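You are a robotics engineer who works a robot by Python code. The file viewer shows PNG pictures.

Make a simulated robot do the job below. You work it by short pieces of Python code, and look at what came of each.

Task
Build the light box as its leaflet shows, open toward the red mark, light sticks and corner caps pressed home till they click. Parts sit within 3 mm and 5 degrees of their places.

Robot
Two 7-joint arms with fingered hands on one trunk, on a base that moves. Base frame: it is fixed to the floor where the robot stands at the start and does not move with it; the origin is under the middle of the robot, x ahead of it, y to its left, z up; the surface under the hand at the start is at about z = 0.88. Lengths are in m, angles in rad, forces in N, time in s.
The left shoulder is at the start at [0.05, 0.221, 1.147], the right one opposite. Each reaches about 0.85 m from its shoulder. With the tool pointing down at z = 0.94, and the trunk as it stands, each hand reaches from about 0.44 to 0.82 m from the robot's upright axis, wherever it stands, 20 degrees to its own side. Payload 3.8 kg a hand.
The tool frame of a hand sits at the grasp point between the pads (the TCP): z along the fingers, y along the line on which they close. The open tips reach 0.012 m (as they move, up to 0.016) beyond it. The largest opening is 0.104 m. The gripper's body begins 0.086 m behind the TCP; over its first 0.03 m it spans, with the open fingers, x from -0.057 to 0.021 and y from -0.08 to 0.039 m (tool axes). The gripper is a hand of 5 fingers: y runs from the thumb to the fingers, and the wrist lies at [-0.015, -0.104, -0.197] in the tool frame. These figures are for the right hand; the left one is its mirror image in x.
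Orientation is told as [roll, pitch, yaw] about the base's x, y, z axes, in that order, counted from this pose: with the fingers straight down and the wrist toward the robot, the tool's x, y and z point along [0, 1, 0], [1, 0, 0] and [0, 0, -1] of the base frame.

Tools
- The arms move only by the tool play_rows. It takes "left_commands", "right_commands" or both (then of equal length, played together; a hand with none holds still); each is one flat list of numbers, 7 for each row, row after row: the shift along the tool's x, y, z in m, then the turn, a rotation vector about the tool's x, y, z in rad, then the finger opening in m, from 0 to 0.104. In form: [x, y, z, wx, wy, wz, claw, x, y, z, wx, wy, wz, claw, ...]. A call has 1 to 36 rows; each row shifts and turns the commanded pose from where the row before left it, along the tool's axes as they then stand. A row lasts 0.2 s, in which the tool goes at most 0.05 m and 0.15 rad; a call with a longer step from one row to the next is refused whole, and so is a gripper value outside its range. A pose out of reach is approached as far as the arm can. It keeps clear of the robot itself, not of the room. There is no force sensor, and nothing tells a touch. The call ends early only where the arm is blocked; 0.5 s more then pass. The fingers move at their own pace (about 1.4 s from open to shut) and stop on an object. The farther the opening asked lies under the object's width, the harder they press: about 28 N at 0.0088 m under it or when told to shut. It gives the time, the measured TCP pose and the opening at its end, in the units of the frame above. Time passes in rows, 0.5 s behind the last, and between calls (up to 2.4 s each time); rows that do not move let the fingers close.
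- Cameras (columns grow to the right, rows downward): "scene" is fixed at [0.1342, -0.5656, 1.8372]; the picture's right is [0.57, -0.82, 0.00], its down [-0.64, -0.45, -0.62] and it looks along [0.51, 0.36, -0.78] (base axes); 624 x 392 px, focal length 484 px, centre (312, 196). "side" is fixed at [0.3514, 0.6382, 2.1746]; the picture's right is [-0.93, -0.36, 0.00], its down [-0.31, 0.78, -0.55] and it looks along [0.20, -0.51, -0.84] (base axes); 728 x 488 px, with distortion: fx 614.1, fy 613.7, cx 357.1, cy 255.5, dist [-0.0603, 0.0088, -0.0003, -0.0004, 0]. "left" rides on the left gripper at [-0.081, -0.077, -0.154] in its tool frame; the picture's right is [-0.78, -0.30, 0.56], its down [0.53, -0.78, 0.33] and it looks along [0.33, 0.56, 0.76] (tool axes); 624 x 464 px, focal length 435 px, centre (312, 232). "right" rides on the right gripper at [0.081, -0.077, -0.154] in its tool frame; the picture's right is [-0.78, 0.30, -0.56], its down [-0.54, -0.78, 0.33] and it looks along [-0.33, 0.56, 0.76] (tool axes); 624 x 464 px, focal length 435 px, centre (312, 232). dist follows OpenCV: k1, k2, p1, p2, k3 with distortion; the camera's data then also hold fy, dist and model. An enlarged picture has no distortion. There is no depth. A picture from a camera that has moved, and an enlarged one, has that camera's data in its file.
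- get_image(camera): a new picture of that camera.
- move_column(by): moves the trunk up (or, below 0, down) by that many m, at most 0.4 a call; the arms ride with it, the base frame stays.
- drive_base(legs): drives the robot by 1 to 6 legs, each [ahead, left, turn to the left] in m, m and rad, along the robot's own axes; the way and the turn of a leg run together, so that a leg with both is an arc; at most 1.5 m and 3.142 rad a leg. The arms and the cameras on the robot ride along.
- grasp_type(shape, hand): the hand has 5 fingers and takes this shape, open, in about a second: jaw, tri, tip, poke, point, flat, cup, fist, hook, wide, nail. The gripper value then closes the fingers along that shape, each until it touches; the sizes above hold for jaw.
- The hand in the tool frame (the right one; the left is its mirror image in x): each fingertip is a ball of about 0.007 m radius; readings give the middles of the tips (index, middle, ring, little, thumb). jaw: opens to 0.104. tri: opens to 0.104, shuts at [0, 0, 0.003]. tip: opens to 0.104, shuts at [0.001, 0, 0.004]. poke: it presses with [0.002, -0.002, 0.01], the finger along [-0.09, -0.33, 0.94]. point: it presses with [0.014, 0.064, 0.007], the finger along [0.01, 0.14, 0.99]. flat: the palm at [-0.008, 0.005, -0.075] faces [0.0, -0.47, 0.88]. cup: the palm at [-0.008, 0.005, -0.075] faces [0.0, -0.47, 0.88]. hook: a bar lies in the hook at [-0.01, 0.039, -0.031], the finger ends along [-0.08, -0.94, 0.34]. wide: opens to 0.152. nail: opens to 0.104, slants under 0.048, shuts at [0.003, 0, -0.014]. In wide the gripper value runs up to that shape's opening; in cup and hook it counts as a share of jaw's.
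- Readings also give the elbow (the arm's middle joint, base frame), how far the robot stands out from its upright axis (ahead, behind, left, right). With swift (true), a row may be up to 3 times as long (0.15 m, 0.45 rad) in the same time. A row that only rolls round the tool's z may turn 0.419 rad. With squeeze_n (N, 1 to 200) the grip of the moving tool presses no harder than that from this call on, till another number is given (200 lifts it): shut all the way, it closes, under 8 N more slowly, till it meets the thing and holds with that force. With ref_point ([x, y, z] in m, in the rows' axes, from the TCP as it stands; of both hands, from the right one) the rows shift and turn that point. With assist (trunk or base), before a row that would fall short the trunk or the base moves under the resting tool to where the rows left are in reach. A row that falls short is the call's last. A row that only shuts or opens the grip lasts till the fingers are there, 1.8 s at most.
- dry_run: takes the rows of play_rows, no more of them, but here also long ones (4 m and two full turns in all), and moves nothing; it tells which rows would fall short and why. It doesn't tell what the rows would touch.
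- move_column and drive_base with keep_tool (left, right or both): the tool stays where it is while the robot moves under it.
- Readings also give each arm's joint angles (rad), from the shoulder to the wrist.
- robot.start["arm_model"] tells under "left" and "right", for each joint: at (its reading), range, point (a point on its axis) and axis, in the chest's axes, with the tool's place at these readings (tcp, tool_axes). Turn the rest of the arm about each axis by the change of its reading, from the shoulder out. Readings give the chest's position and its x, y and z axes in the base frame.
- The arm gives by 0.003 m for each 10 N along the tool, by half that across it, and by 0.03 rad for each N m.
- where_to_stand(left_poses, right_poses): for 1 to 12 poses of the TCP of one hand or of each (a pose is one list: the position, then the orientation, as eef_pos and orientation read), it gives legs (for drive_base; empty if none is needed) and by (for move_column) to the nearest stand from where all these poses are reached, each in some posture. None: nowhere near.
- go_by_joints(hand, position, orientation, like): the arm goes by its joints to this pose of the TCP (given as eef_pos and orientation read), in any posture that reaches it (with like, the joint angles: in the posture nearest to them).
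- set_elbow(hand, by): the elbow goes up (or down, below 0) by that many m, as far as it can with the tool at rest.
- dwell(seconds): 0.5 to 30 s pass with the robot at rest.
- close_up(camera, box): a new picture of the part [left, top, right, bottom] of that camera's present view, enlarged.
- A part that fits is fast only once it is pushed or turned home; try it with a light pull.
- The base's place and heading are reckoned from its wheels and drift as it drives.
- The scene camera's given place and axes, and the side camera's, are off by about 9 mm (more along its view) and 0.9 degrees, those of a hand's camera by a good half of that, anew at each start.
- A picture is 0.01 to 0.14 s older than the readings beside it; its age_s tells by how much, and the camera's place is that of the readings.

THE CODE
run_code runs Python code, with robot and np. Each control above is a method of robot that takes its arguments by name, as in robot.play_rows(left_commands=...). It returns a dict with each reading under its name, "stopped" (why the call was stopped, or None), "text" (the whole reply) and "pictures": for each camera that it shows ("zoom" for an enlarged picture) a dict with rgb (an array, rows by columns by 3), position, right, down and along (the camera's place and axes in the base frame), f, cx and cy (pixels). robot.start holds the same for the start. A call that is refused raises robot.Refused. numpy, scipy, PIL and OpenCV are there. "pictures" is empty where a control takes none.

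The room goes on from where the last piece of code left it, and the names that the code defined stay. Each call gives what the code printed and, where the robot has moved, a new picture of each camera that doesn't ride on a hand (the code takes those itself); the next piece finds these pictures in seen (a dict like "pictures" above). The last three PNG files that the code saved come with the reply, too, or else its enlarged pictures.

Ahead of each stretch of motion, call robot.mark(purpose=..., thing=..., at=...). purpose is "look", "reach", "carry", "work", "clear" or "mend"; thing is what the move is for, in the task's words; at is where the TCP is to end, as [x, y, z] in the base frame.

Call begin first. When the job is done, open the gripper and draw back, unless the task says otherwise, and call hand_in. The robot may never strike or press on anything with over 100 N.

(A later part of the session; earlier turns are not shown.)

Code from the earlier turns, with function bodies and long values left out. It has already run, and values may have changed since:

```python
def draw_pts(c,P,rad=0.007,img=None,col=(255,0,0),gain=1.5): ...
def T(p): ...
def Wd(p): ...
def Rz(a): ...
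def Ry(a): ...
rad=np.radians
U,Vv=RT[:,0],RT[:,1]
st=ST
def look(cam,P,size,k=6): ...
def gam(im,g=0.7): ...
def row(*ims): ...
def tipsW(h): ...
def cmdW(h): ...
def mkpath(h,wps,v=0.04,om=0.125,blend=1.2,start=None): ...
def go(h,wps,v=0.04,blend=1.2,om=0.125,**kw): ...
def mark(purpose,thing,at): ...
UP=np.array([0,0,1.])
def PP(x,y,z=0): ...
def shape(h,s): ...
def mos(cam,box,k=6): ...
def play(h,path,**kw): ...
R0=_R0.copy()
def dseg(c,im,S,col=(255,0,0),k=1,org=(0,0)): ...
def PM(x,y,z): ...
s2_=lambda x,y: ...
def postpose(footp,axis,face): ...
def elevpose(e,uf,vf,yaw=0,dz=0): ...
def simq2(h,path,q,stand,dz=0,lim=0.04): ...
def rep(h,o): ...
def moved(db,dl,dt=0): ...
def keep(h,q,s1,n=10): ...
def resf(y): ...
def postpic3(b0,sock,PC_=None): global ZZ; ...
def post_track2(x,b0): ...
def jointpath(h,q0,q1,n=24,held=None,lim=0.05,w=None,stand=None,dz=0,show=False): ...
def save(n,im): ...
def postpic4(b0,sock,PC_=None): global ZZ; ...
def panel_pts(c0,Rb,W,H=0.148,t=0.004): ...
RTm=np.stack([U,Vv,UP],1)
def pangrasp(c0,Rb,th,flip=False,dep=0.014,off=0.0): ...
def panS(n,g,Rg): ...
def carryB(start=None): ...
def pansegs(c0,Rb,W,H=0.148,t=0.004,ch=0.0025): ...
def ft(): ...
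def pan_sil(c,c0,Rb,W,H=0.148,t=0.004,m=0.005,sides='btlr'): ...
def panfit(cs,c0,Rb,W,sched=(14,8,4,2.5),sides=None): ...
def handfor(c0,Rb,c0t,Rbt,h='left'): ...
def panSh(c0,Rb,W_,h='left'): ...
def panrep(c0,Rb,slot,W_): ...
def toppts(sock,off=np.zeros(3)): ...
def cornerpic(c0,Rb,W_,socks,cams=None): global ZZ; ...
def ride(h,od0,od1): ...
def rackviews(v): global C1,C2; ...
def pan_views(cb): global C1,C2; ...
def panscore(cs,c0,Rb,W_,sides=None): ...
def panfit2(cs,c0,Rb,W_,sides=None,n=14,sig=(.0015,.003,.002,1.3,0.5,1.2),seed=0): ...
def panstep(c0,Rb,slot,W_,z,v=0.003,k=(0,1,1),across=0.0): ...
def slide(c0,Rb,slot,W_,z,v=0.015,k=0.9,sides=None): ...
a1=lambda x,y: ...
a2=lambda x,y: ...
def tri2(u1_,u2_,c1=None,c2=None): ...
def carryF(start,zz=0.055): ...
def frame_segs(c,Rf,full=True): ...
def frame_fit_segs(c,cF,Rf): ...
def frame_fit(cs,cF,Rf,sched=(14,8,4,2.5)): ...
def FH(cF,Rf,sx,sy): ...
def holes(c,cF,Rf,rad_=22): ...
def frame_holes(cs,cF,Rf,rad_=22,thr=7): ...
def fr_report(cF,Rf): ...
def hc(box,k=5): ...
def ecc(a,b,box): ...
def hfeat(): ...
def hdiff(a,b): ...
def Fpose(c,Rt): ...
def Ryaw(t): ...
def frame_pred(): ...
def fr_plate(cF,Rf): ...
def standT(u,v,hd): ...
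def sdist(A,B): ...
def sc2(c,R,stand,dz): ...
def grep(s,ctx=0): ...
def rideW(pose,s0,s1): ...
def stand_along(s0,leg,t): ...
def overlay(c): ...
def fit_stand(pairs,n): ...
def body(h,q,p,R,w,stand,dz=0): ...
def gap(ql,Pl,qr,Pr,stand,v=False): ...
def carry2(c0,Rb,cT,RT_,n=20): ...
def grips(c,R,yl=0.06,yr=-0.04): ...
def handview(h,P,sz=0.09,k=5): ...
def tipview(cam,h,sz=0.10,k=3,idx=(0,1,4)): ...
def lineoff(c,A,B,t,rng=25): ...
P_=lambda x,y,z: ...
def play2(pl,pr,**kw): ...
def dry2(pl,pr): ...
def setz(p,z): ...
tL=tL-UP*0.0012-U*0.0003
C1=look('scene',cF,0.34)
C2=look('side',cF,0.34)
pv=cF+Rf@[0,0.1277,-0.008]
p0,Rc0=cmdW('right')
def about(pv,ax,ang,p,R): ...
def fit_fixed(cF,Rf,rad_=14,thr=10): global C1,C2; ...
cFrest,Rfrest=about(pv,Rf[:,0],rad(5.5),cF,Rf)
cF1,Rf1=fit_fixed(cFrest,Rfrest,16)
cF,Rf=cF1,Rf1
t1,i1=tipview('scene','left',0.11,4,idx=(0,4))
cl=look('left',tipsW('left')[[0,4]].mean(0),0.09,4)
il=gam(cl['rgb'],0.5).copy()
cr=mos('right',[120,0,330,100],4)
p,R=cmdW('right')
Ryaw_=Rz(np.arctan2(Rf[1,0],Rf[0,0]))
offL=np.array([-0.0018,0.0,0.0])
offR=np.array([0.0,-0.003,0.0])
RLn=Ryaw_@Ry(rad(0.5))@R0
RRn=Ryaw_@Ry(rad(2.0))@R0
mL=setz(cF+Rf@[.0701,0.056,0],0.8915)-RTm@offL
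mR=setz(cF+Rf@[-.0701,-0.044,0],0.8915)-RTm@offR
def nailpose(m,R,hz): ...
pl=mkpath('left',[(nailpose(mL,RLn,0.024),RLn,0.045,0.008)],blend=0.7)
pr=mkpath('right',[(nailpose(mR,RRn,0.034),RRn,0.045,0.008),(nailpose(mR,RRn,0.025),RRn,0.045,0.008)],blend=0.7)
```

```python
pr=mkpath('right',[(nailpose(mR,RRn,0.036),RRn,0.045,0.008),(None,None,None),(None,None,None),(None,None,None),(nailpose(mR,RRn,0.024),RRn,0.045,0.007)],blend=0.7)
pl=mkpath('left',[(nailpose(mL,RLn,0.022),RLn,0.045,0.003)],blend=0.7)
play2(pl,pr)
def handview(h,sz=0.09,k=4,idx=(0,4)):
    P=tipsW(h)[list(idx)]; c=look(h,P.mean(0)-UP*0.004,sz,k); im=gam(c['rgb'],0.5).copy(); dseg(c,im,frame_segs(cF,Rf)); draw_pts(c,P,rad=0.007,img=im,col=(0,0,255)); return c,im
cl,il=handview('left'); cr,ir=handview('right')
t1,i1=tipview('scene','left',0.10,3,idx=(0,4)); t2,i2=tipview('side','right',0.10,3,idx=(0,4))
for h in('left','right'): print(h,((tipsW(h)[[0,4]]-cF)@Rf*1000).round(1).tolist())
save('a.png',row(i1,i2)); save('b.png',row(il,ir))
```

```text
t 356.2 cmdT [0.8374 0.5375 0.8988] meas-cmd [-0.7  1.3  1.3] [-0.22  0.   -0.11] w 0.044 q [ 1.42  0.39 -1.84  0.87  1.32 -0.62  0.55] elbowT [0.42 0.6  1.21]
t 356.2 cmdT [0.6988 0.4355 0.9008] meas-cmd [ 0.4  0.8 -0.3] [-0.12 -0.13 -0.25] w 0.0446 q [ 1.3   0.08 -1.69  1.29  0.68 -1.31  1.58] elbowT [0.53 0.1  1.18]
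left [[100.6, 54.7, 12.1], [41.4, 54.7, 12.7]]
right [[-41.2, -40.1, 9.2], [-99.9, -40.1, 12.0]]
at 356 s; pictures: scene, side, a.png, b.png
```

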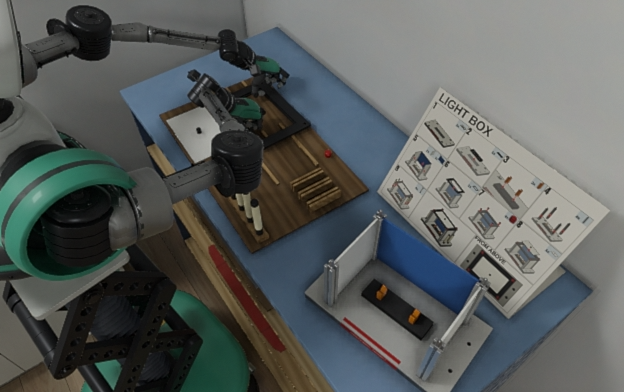

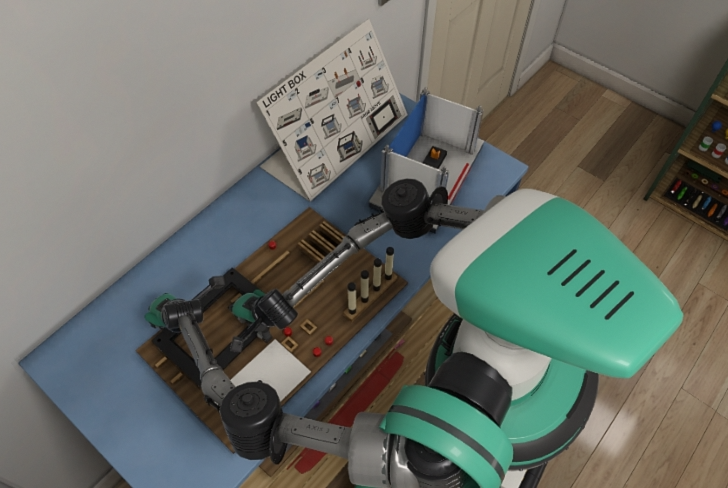

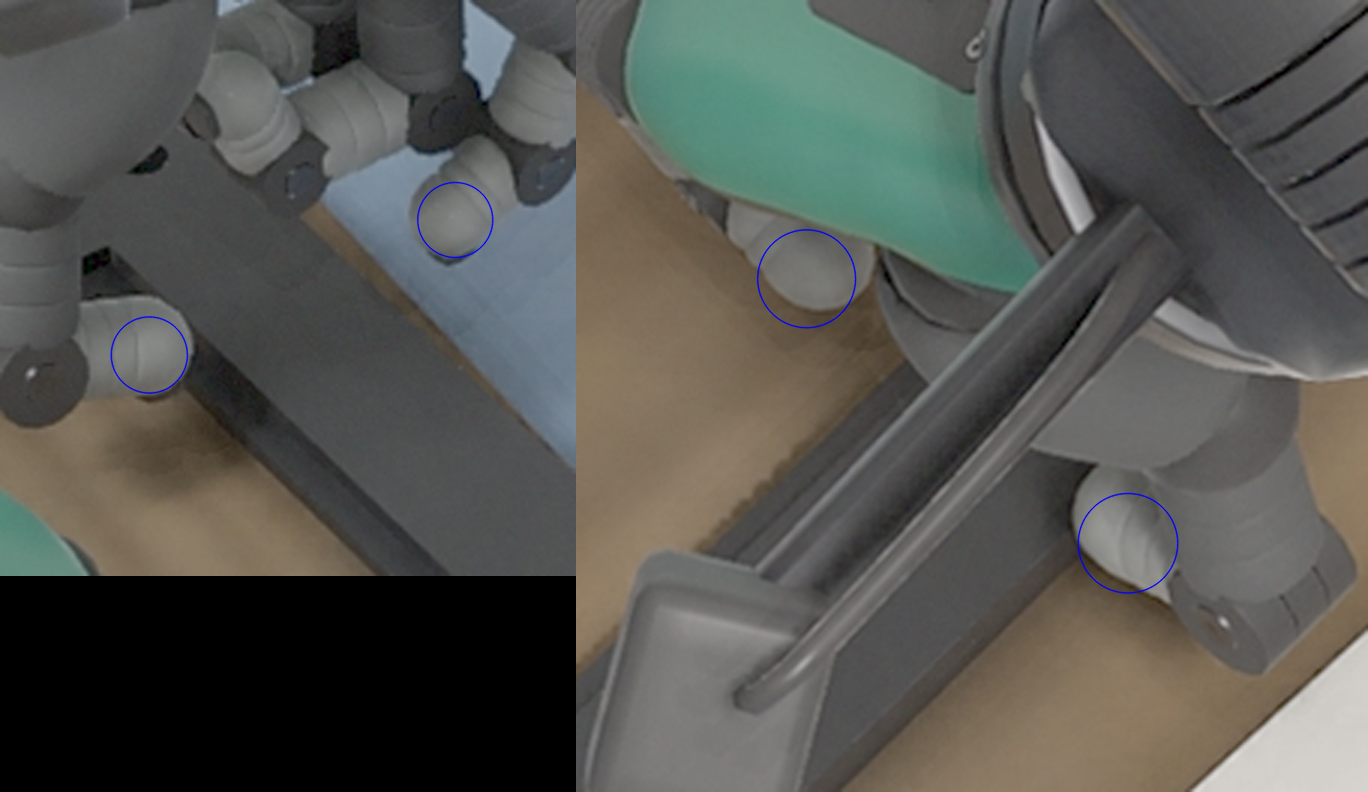

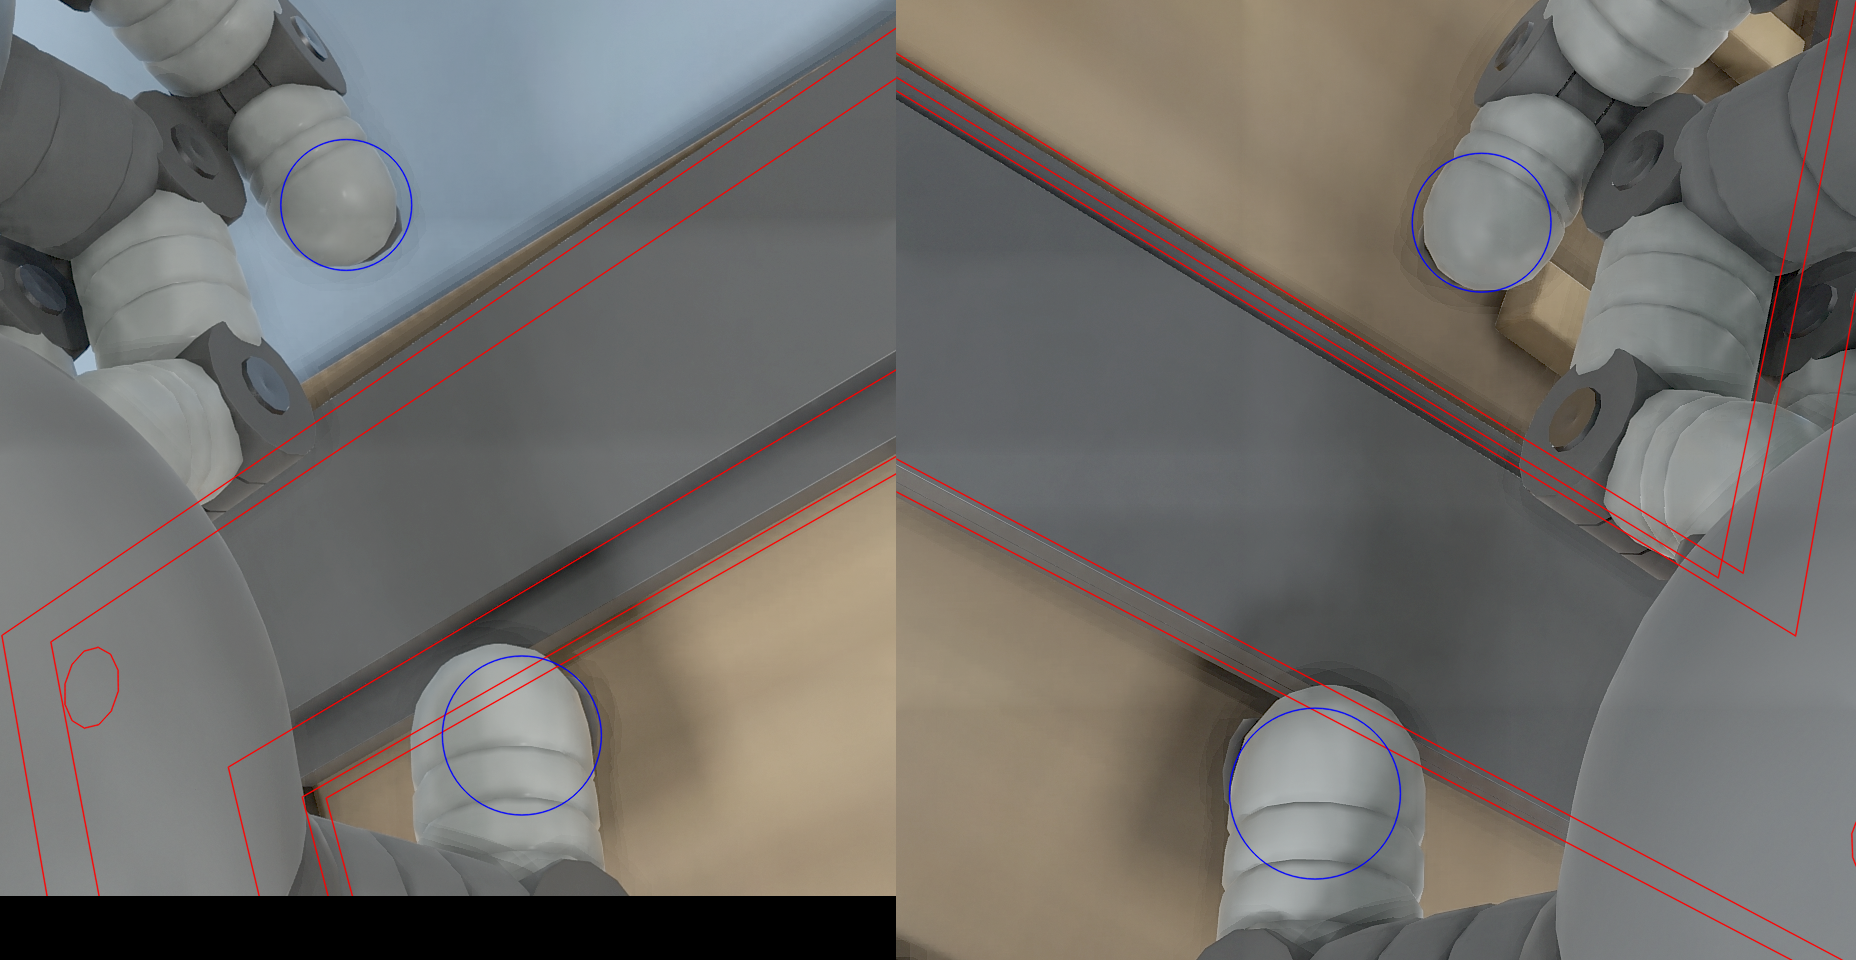

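```python
mL=mL-U*0.0003
pl=mkpath('left',[(nailpose(mL,RLn,0.0045),RLn,0.041,0.005)],blend=0.7); pr=mkpath('right',[(nailpose(mR,RRn,0.006),RRn,0.045,0.005)],blend=0.7)
play2(pl,pr)
cl,il=handview('left'); cr,ir=handview('right')
t1,i1=tipview('scene','left',0.10,3,idx=(0,4)); t2,i2=tipview('side','right',0.10,3,idx=(0,4))
for h in('left','right'): print(h,np.round(np.array(st[h+'_fingertips'])[[0,4]]*1000,1).tolist(),((tipsW(h)[[0,4]]-cF)@Rf*1000).round(1).tolist())
save('a.png',row(i1,i2)); save('b.png',row(il,ir))
```

```text
t 357.7 cmdT [0.8371 0.5375 0.8813] meas-cmd [0.5 0.5 2.4] [-0.19 -0.05 -0.17] w 0.0415 q [ 1.39  0.36 -1.83  0.82  1.32 -0.6   0.52] elbowT [0.42 0.6  1.2 ]
t 357.7 cmdT [0.6988 0.4355 0.8828] meas-cmd [ 1.1  0.7 -0.6] [-0.17 -0.2  -0.25] w 0.0442 q [ 1.27  0.06 -1.7   1.25  0.66 -1.28  1.58] elbowT [0.52 0.1  1.17]
left [[-1.3, 27.7, -14.1], [-2.2, -29.2, -15.6]] [[99.4, 55.0, -5.6], [42.5, 54.1, -3.8]]
right [[1.0, 28.8, -13.9], [0.9, -29.9, -14.8]] [[-41.0, -39.5, -8.8], [-99.7, -39.5, -6.1]]
at 358 s; pictures: scene, side, a.png, b.png
```

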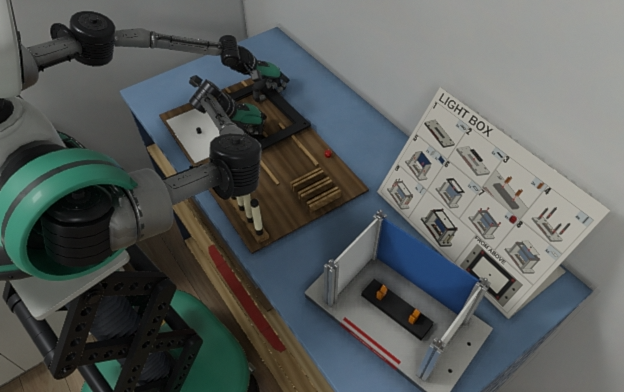

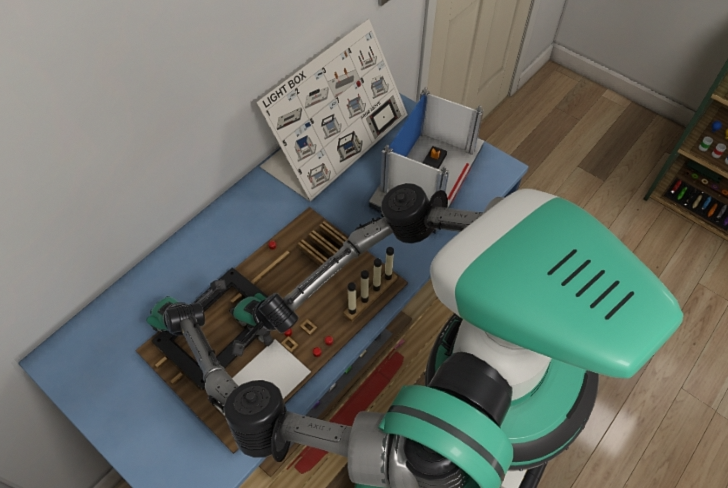

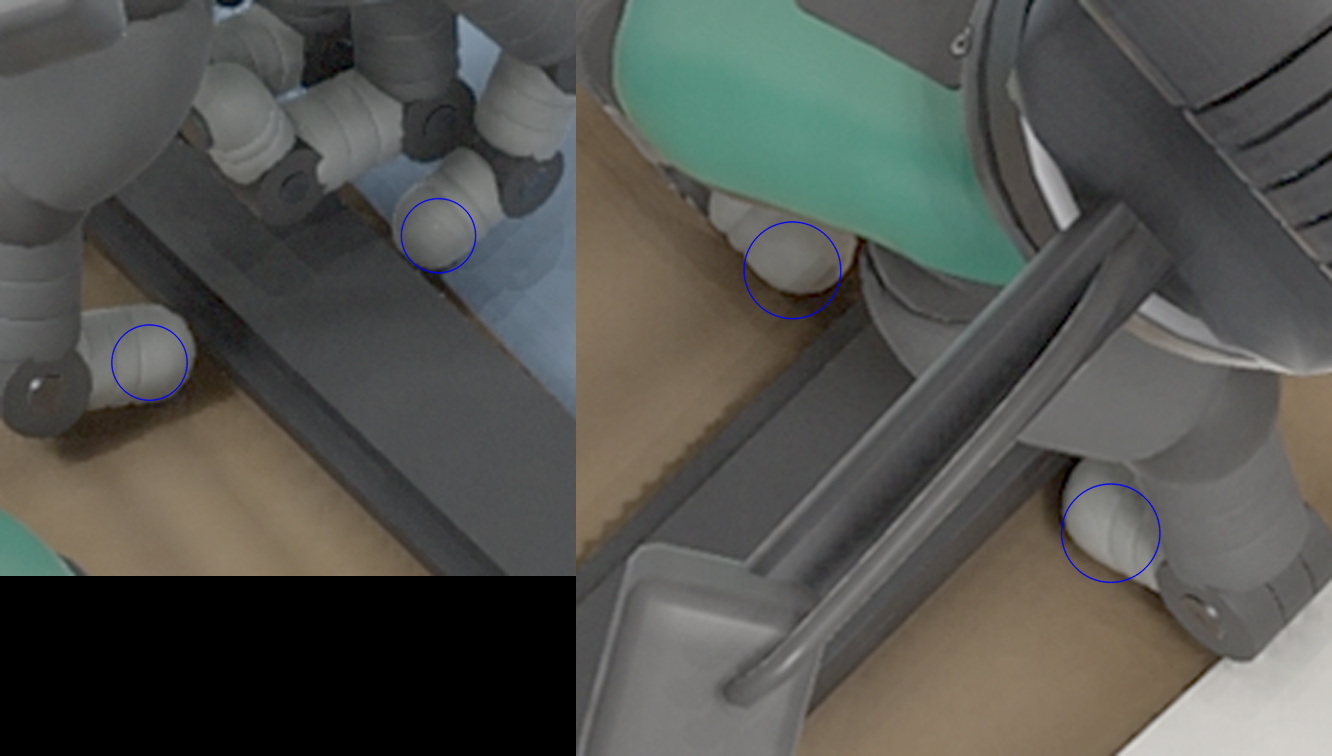

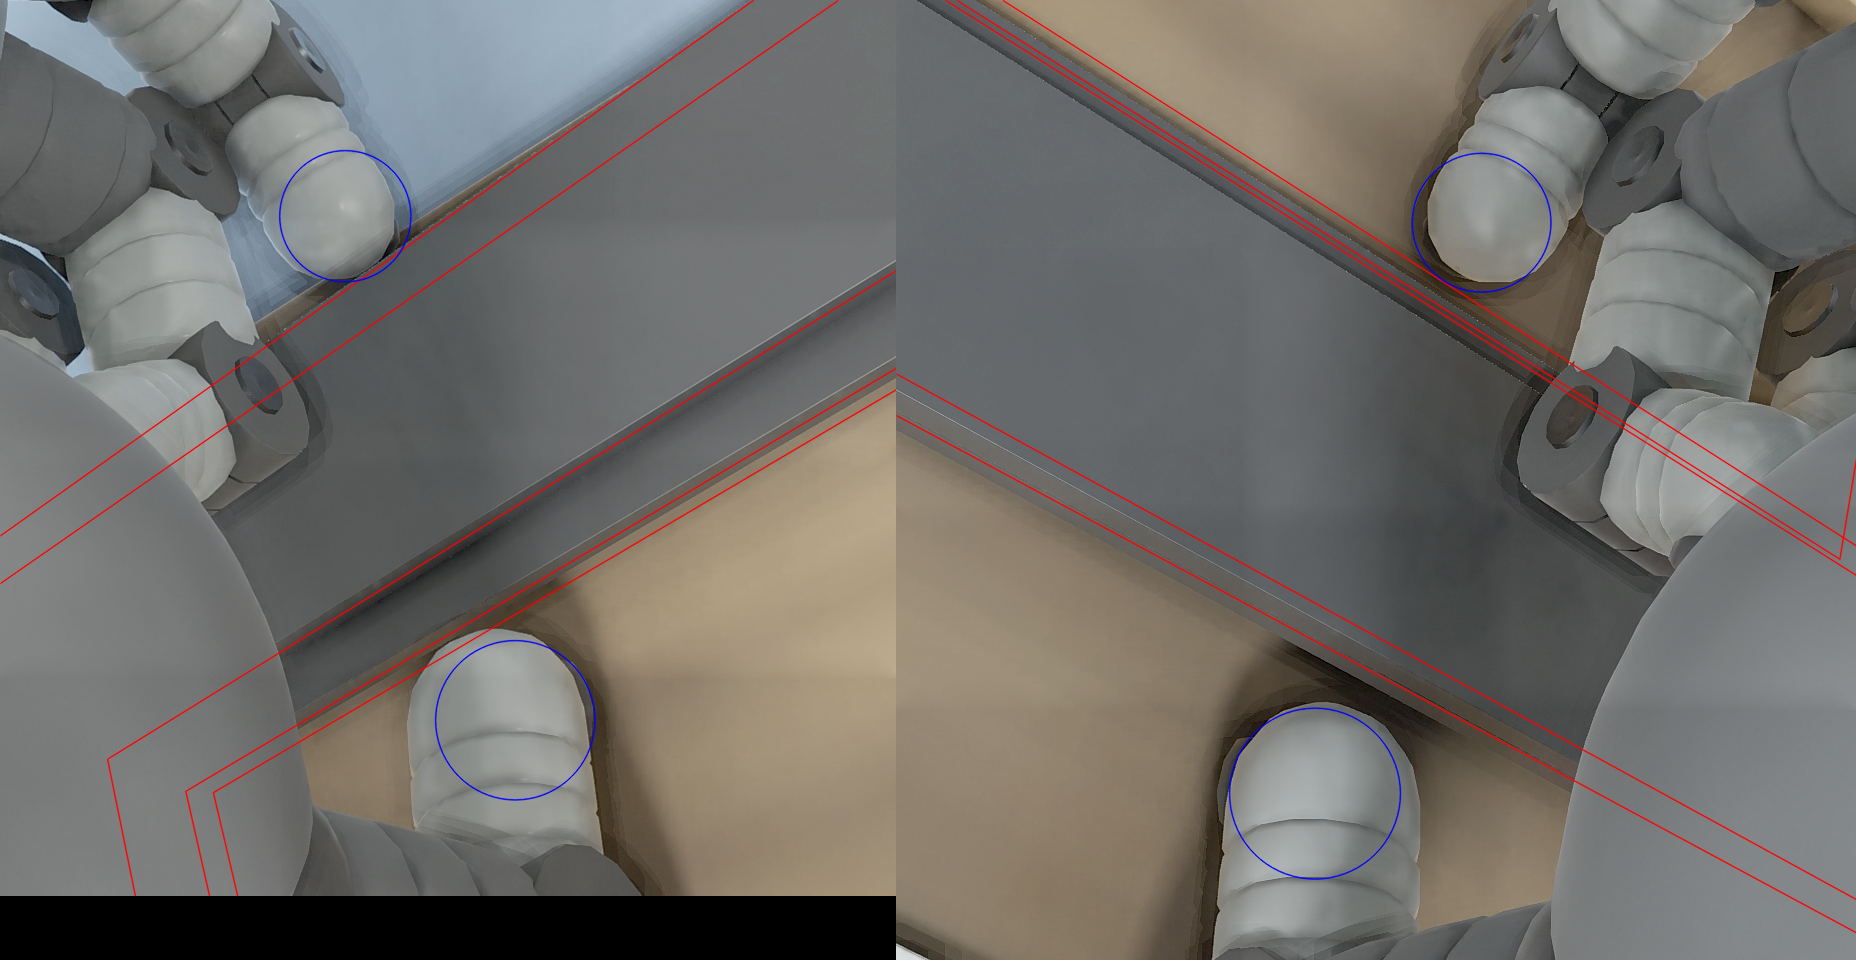

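```python
pLn=cmdW('left')[0]; pRn=cmdW('right')[0]-UP*0.0018+U*0.0003
play2([(pLn,RLn,0.041)]*2,[(pRn,RRn,0.045)]*2)
play2([(pLn,RLn,0.0005)],[(pRn,RRn,0.0005)],squeeze_n=10)
def gripshow():
    cl,il=handview('left'); cr,ir=handview('right')
    t1,i1=tipview('scene','left',0.10,3,idx=(0,4)); t2,i2=tipview('side','right',0.10,3,idx=(0,4))
    for h in('left','right'): print(h,np.round(np.array(st[h+'_fingertips'])[[0,4]]*1000,1).tolist(),((tipsW(h)[[0,4]]-cF)@Rf*1000).round(1).tolist())
    save('a.png',row(i1,i2)); save('b.png',row(il,ir))
gripshow()
```

```text
t 358.2 cmdT [0.8371 0.5375 0.8813] meas-cmd [0.3 0.6 2.6] [-0.17 -0.06 -0.16] w 0.0415 q [ 1.39  0.36 -1.83  0.82  1.32 -0.6   0.52] elbowT [0.42 0.6  1.2 ]
t 358.2 cmdT [0.6991 0.4355 0.881 ] meas-cmd [ 1.8 -0.1  1.5] [-0.12 -0.43 -0.31] w 0.0437 q [ 1.27  0.06 -1.71  1.24  0.65 -1.28  1.58] elbowT [0.52 0.1  1.17]
t 360.5 cmdT [0.8371 0.5375 0.8813] meas-cmd [-0.3  0.3  3.3] [-0.17 -0.15 -0.27] w 0.0289 q [ 1.39  0.36 -1.83  0.82  1.32 -0.6   0.52] elbowT [0.41 0.6  1.2 ]
t 360.5 cmdT [0.6991 0.4355 0.881 ] meas-cmd [-0.   0.   1.2] [-0.15 -0.31 -0.26] w 0.029 q [ 1.27  0.06 -1.71  1.25  0.66 -1.28  1.58] elbowT [0.52 0.1  1.17]
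left [[-3.1, 21.6, -13.0], [-1.8, -23.6, -14.5]] [[93.0, 53.0, -6.4], [47.9, 54.4, -4.6]]
right [[2.2, 21.2, -14.1], [2.0, -24.2, -15.0]] [[-48.6, -38.6, -9.6], [-93.9, -38.7, -7.4]]
at 360 s; pictures: scene, side, a.png, b.png
```

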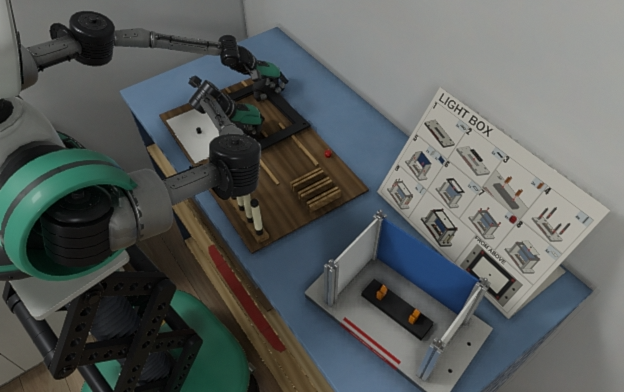

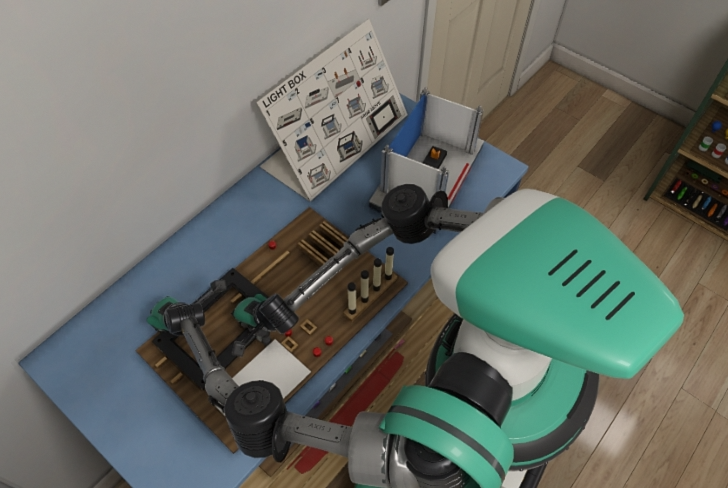

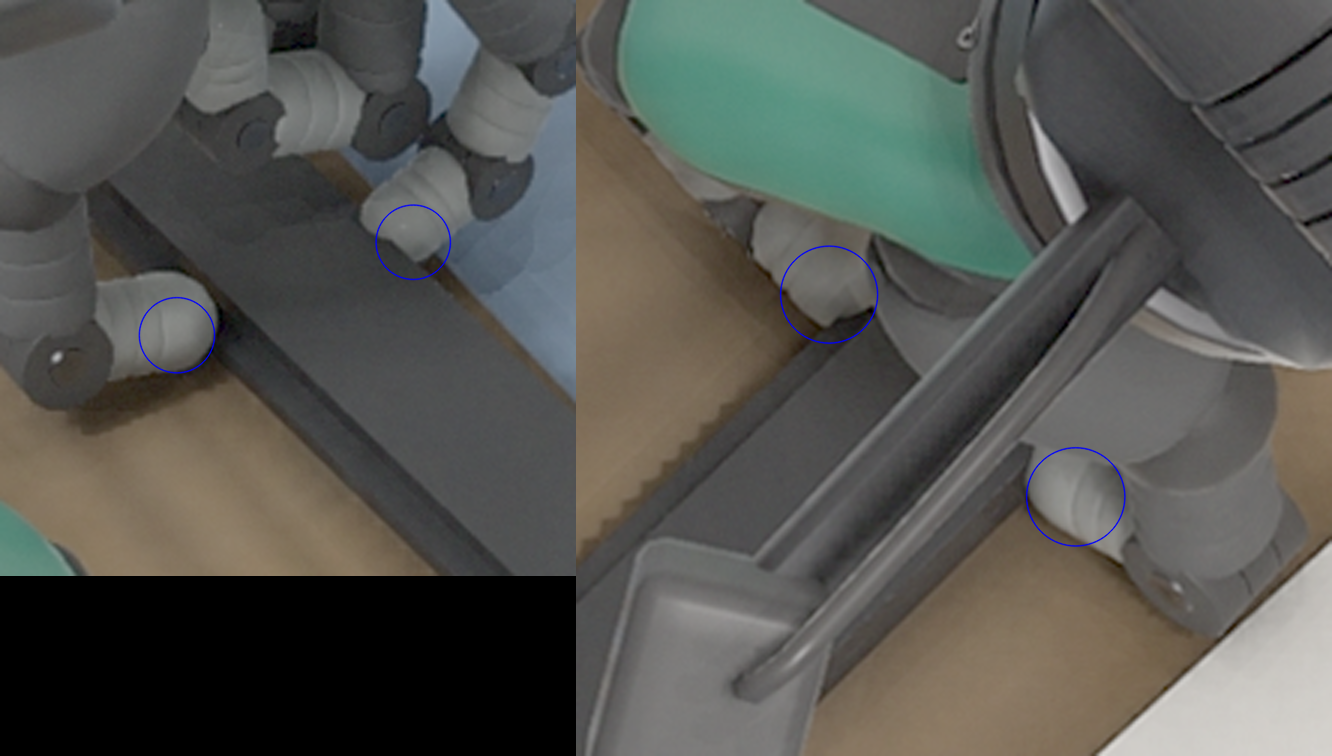

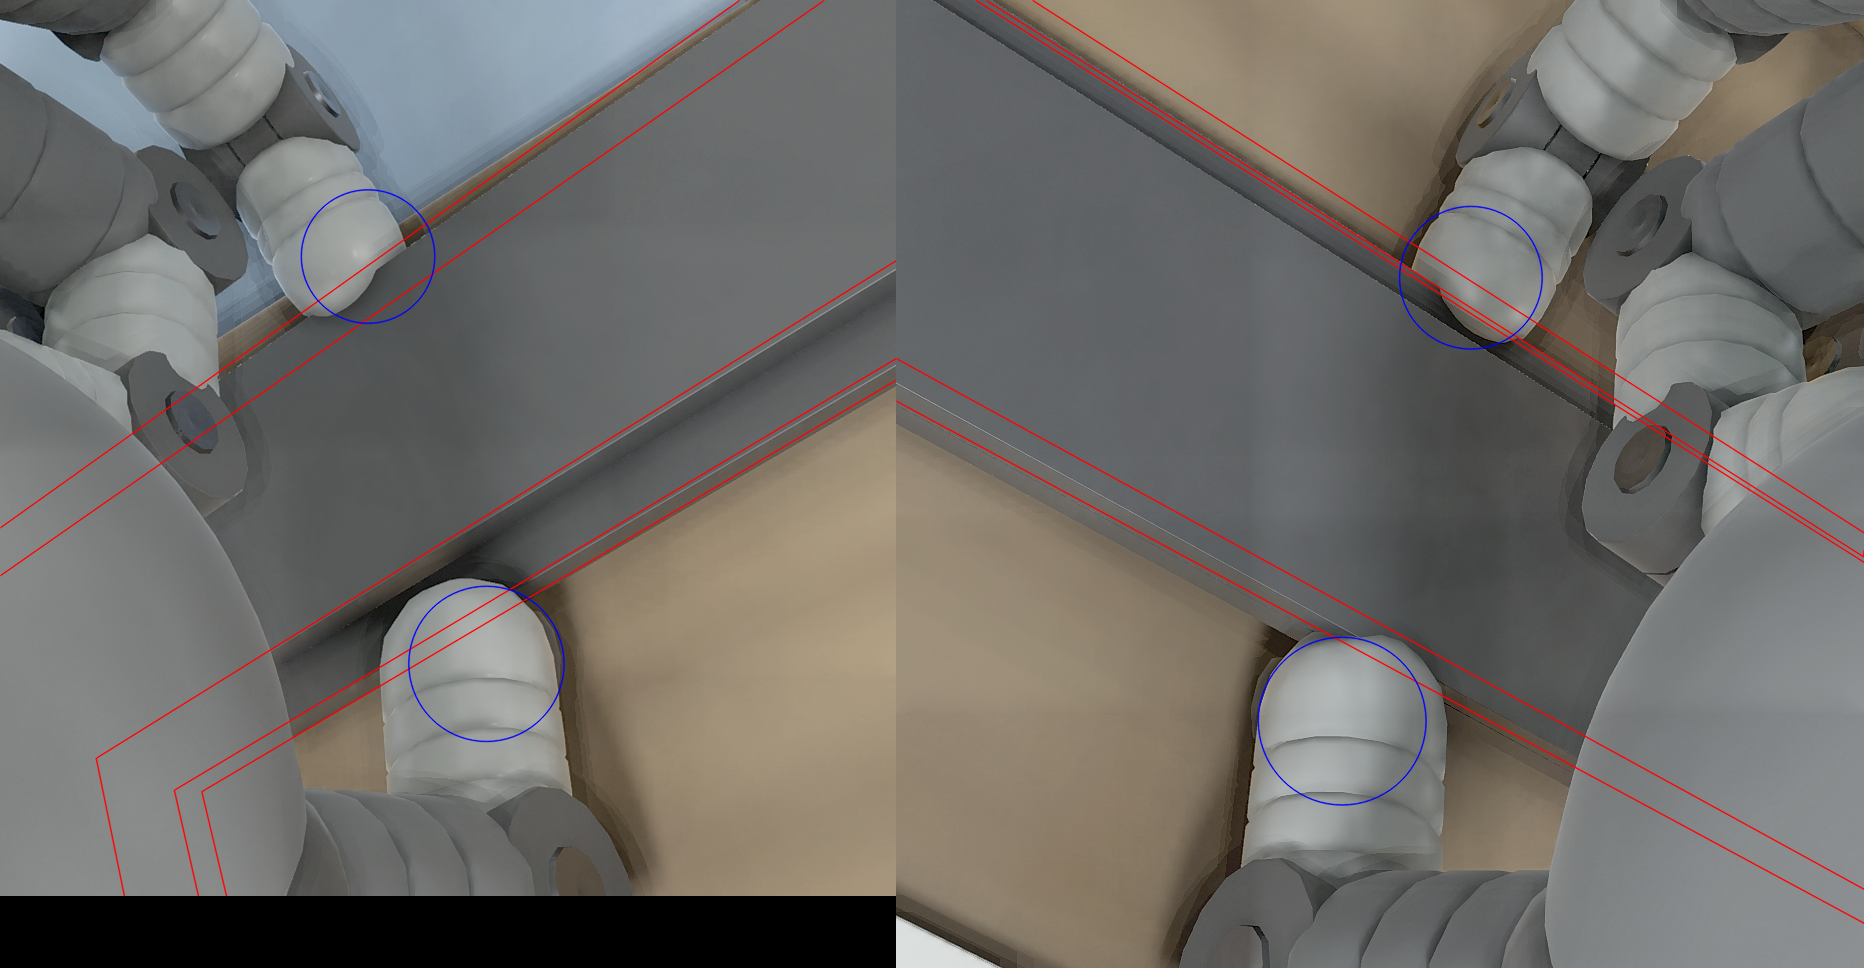

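```python
HL0=mos('left',[0,0,624,464],2); HR0=mos('right',[0,0,624,464],2)
mark('carry','top frame',PP(0,0,0.158))
pl=mkpath('left',[(pLn+UP*0.018,None,None,0.005)],blend=0.7); pr=mkpath('right',[(pRn+UP*0.0155,None,None,0.005*15.5/18)],blend=0.7)
play2(pl,pr)
HL1=mos('left',[0,0,624,464],2); HR1=mos('right',[0,0,624,464],2)
cF1,Rf1=fit_fixed(cF+UP*0.014,Rf,20); fr_report(cF1,Rf1)
def blend2(a,b):
    ga=gam(a['rgb'],0.5).mean(2); gb=gam(b['rgb'],0.5).mean(2); return np.dstack([ga,gb,gb]).astype(np.uint8)
save('c.png',row(blend2(HL0,HL1),blend2(HR0,HR1)))
cF,Rf=cF1,Rf1; gripshow()
```

```text
t 362.2 cmdT [0.8371 0.5375 0.8993] meas-cmd [1.7 1.2 0.8] [-0.16 -0.04 -0.29] w 0.0289 q [ 1.42  0.39 -1.82  0.87  1.31 -0.63  0.54] elbowT [0.42 0.6  1.21]
t 362.2 cmdT [0.6991 0.4355 0.8965] meas-cmd [ 1.3 -0.6 -0.6] [-0.19 -0.16 -0.19] w 0.0285 q [ 1.29  0.08 -1.69  1.28  0.67 -1.3   1.57] elbowT [0.53 0.1  1.18]
scene [(1, 1, 1.0), (1, -1, 16.9), (-1, 1, 5.4), (-1, -1, 0.6)]
side [(1, 1, 17.3), (1, -1, 17.7), (-1, 1, 3.3), (-1, -1, 4.8)]
res [ 0.1 -0.1 -0.   0.   0.1  0. ] sd [ 0.97  0.44 12.03  3.01  8.65  0.45]
centre [0.7659 0.4779 0.9183] axes in tray frame
 [[ 0.9984 -0.057  -0.0054]
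 [ 0.0568  0.9979 -0.0297]
 [ 0.0071  0.0293  0.9995]]
sag(far down) -0.4 roll 1.68 yaw 3.26
scaled
left [[-3.1, 21.6, -13.0], [-1.8, -23.6, -14.5]] [[96.4, 52.2, -8.2], [51.2, 54.7, -6.1]]
right [[2.2, 21.2, -14.1], [2.0, -24.2, -15.0]] [[-47.1, -37.1, -7.2], [-92.4, -36.2, -4.5]]
at 362 s; pictures: scene, side, c.png, a.png, b.png
```

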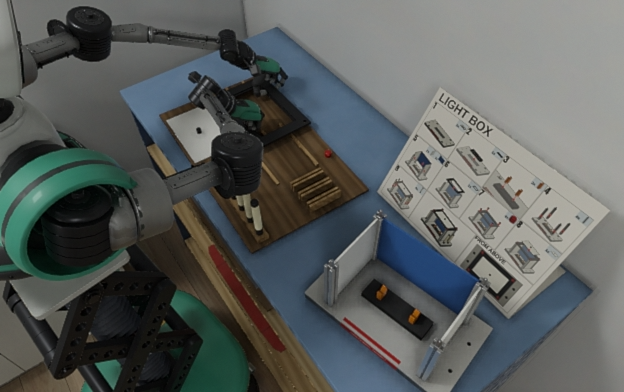

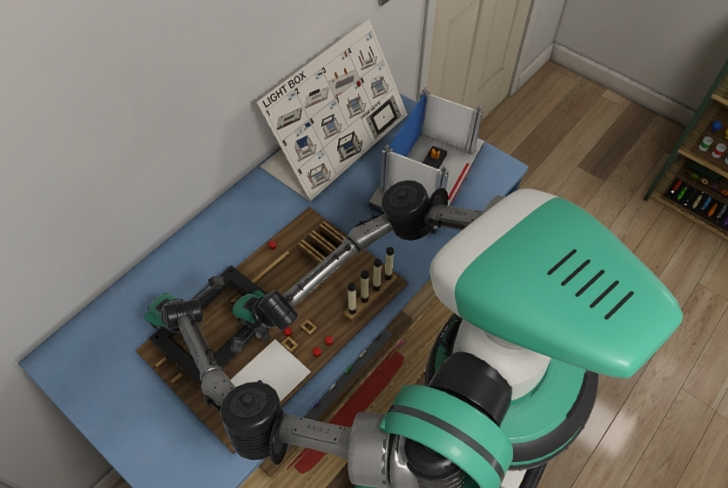

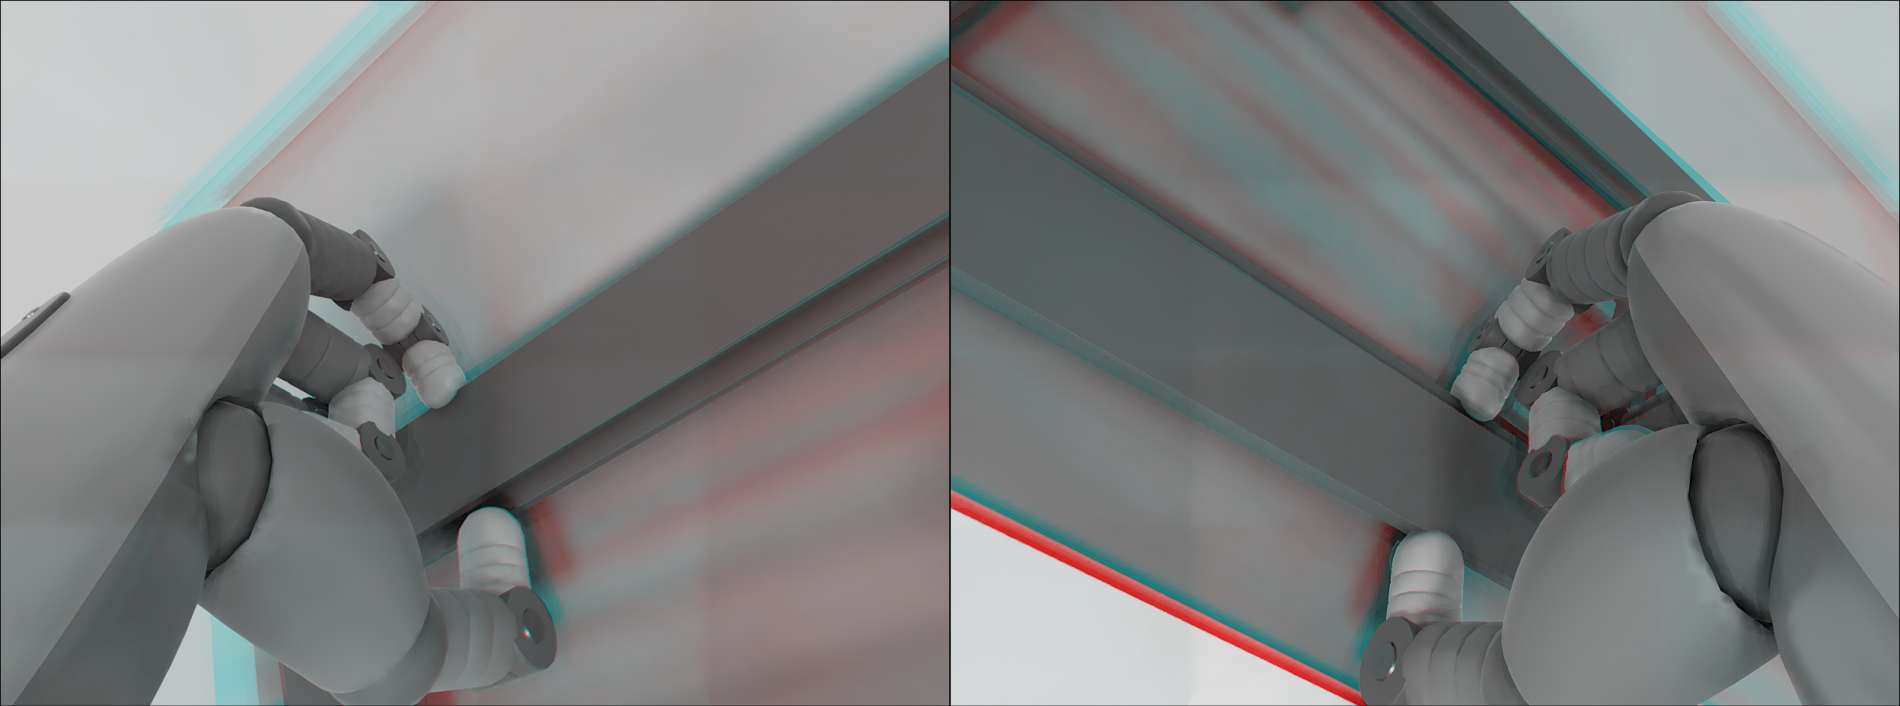

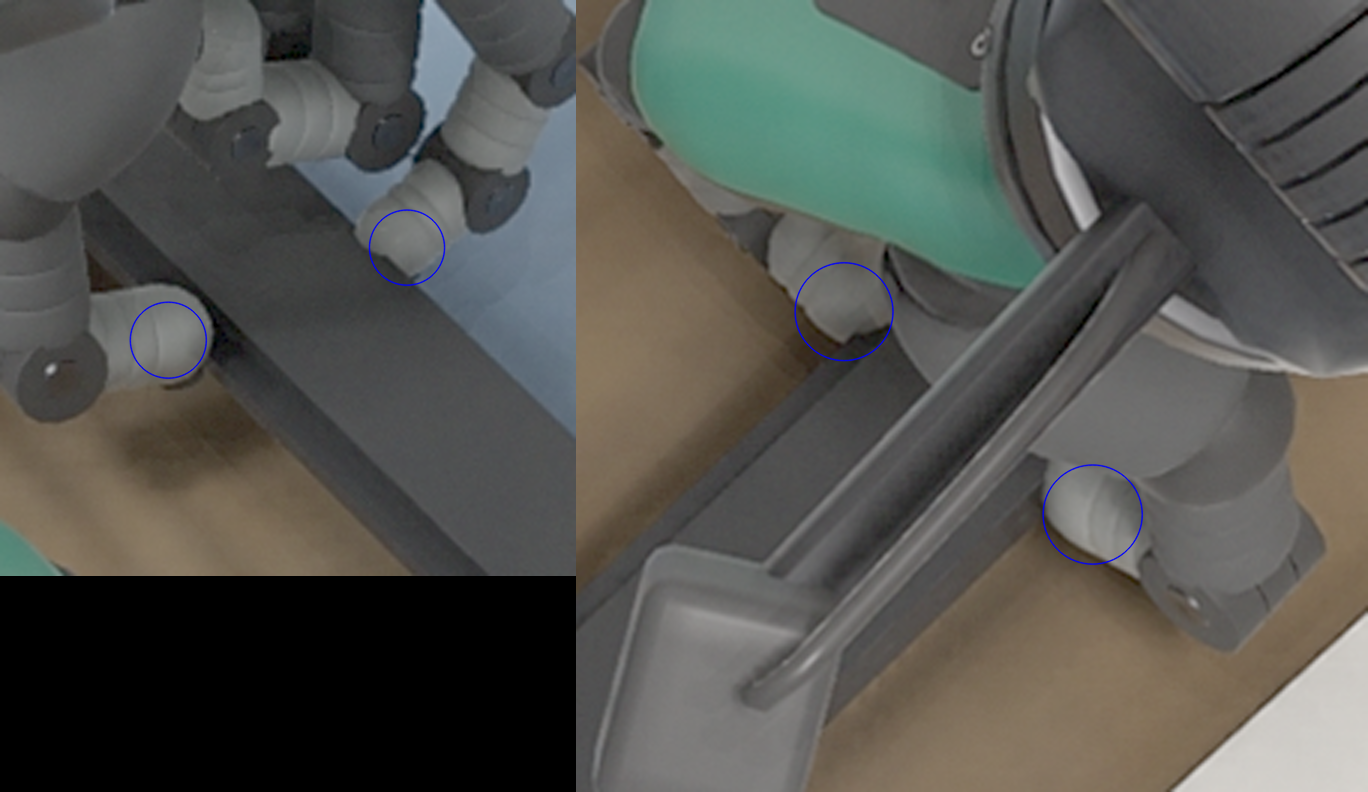

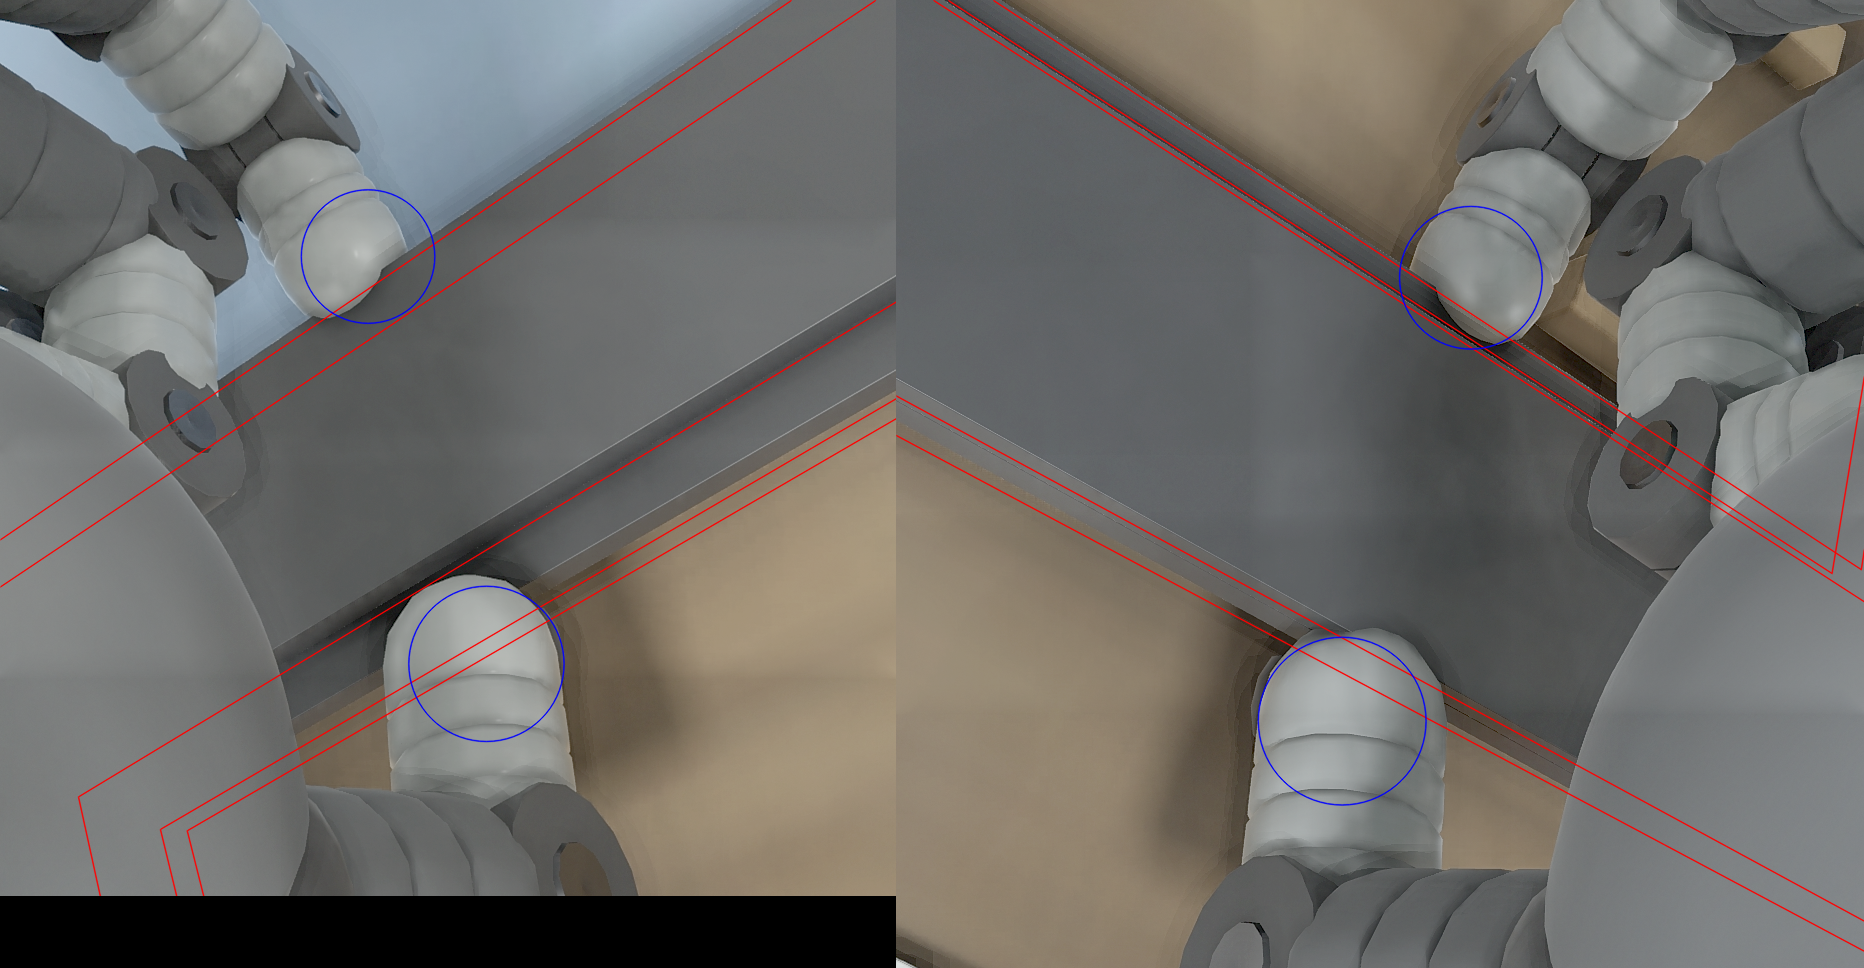

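```python
ims=[dseg(c,gam(c['rgb'],0.5).copy(),frame_segs(cF,Rf)) for c in(C1,C2)]
save('a.png',ims[0]); save('b.png',ims[1])
```

```text
at 362 s; pictures: a.png, b.png
```

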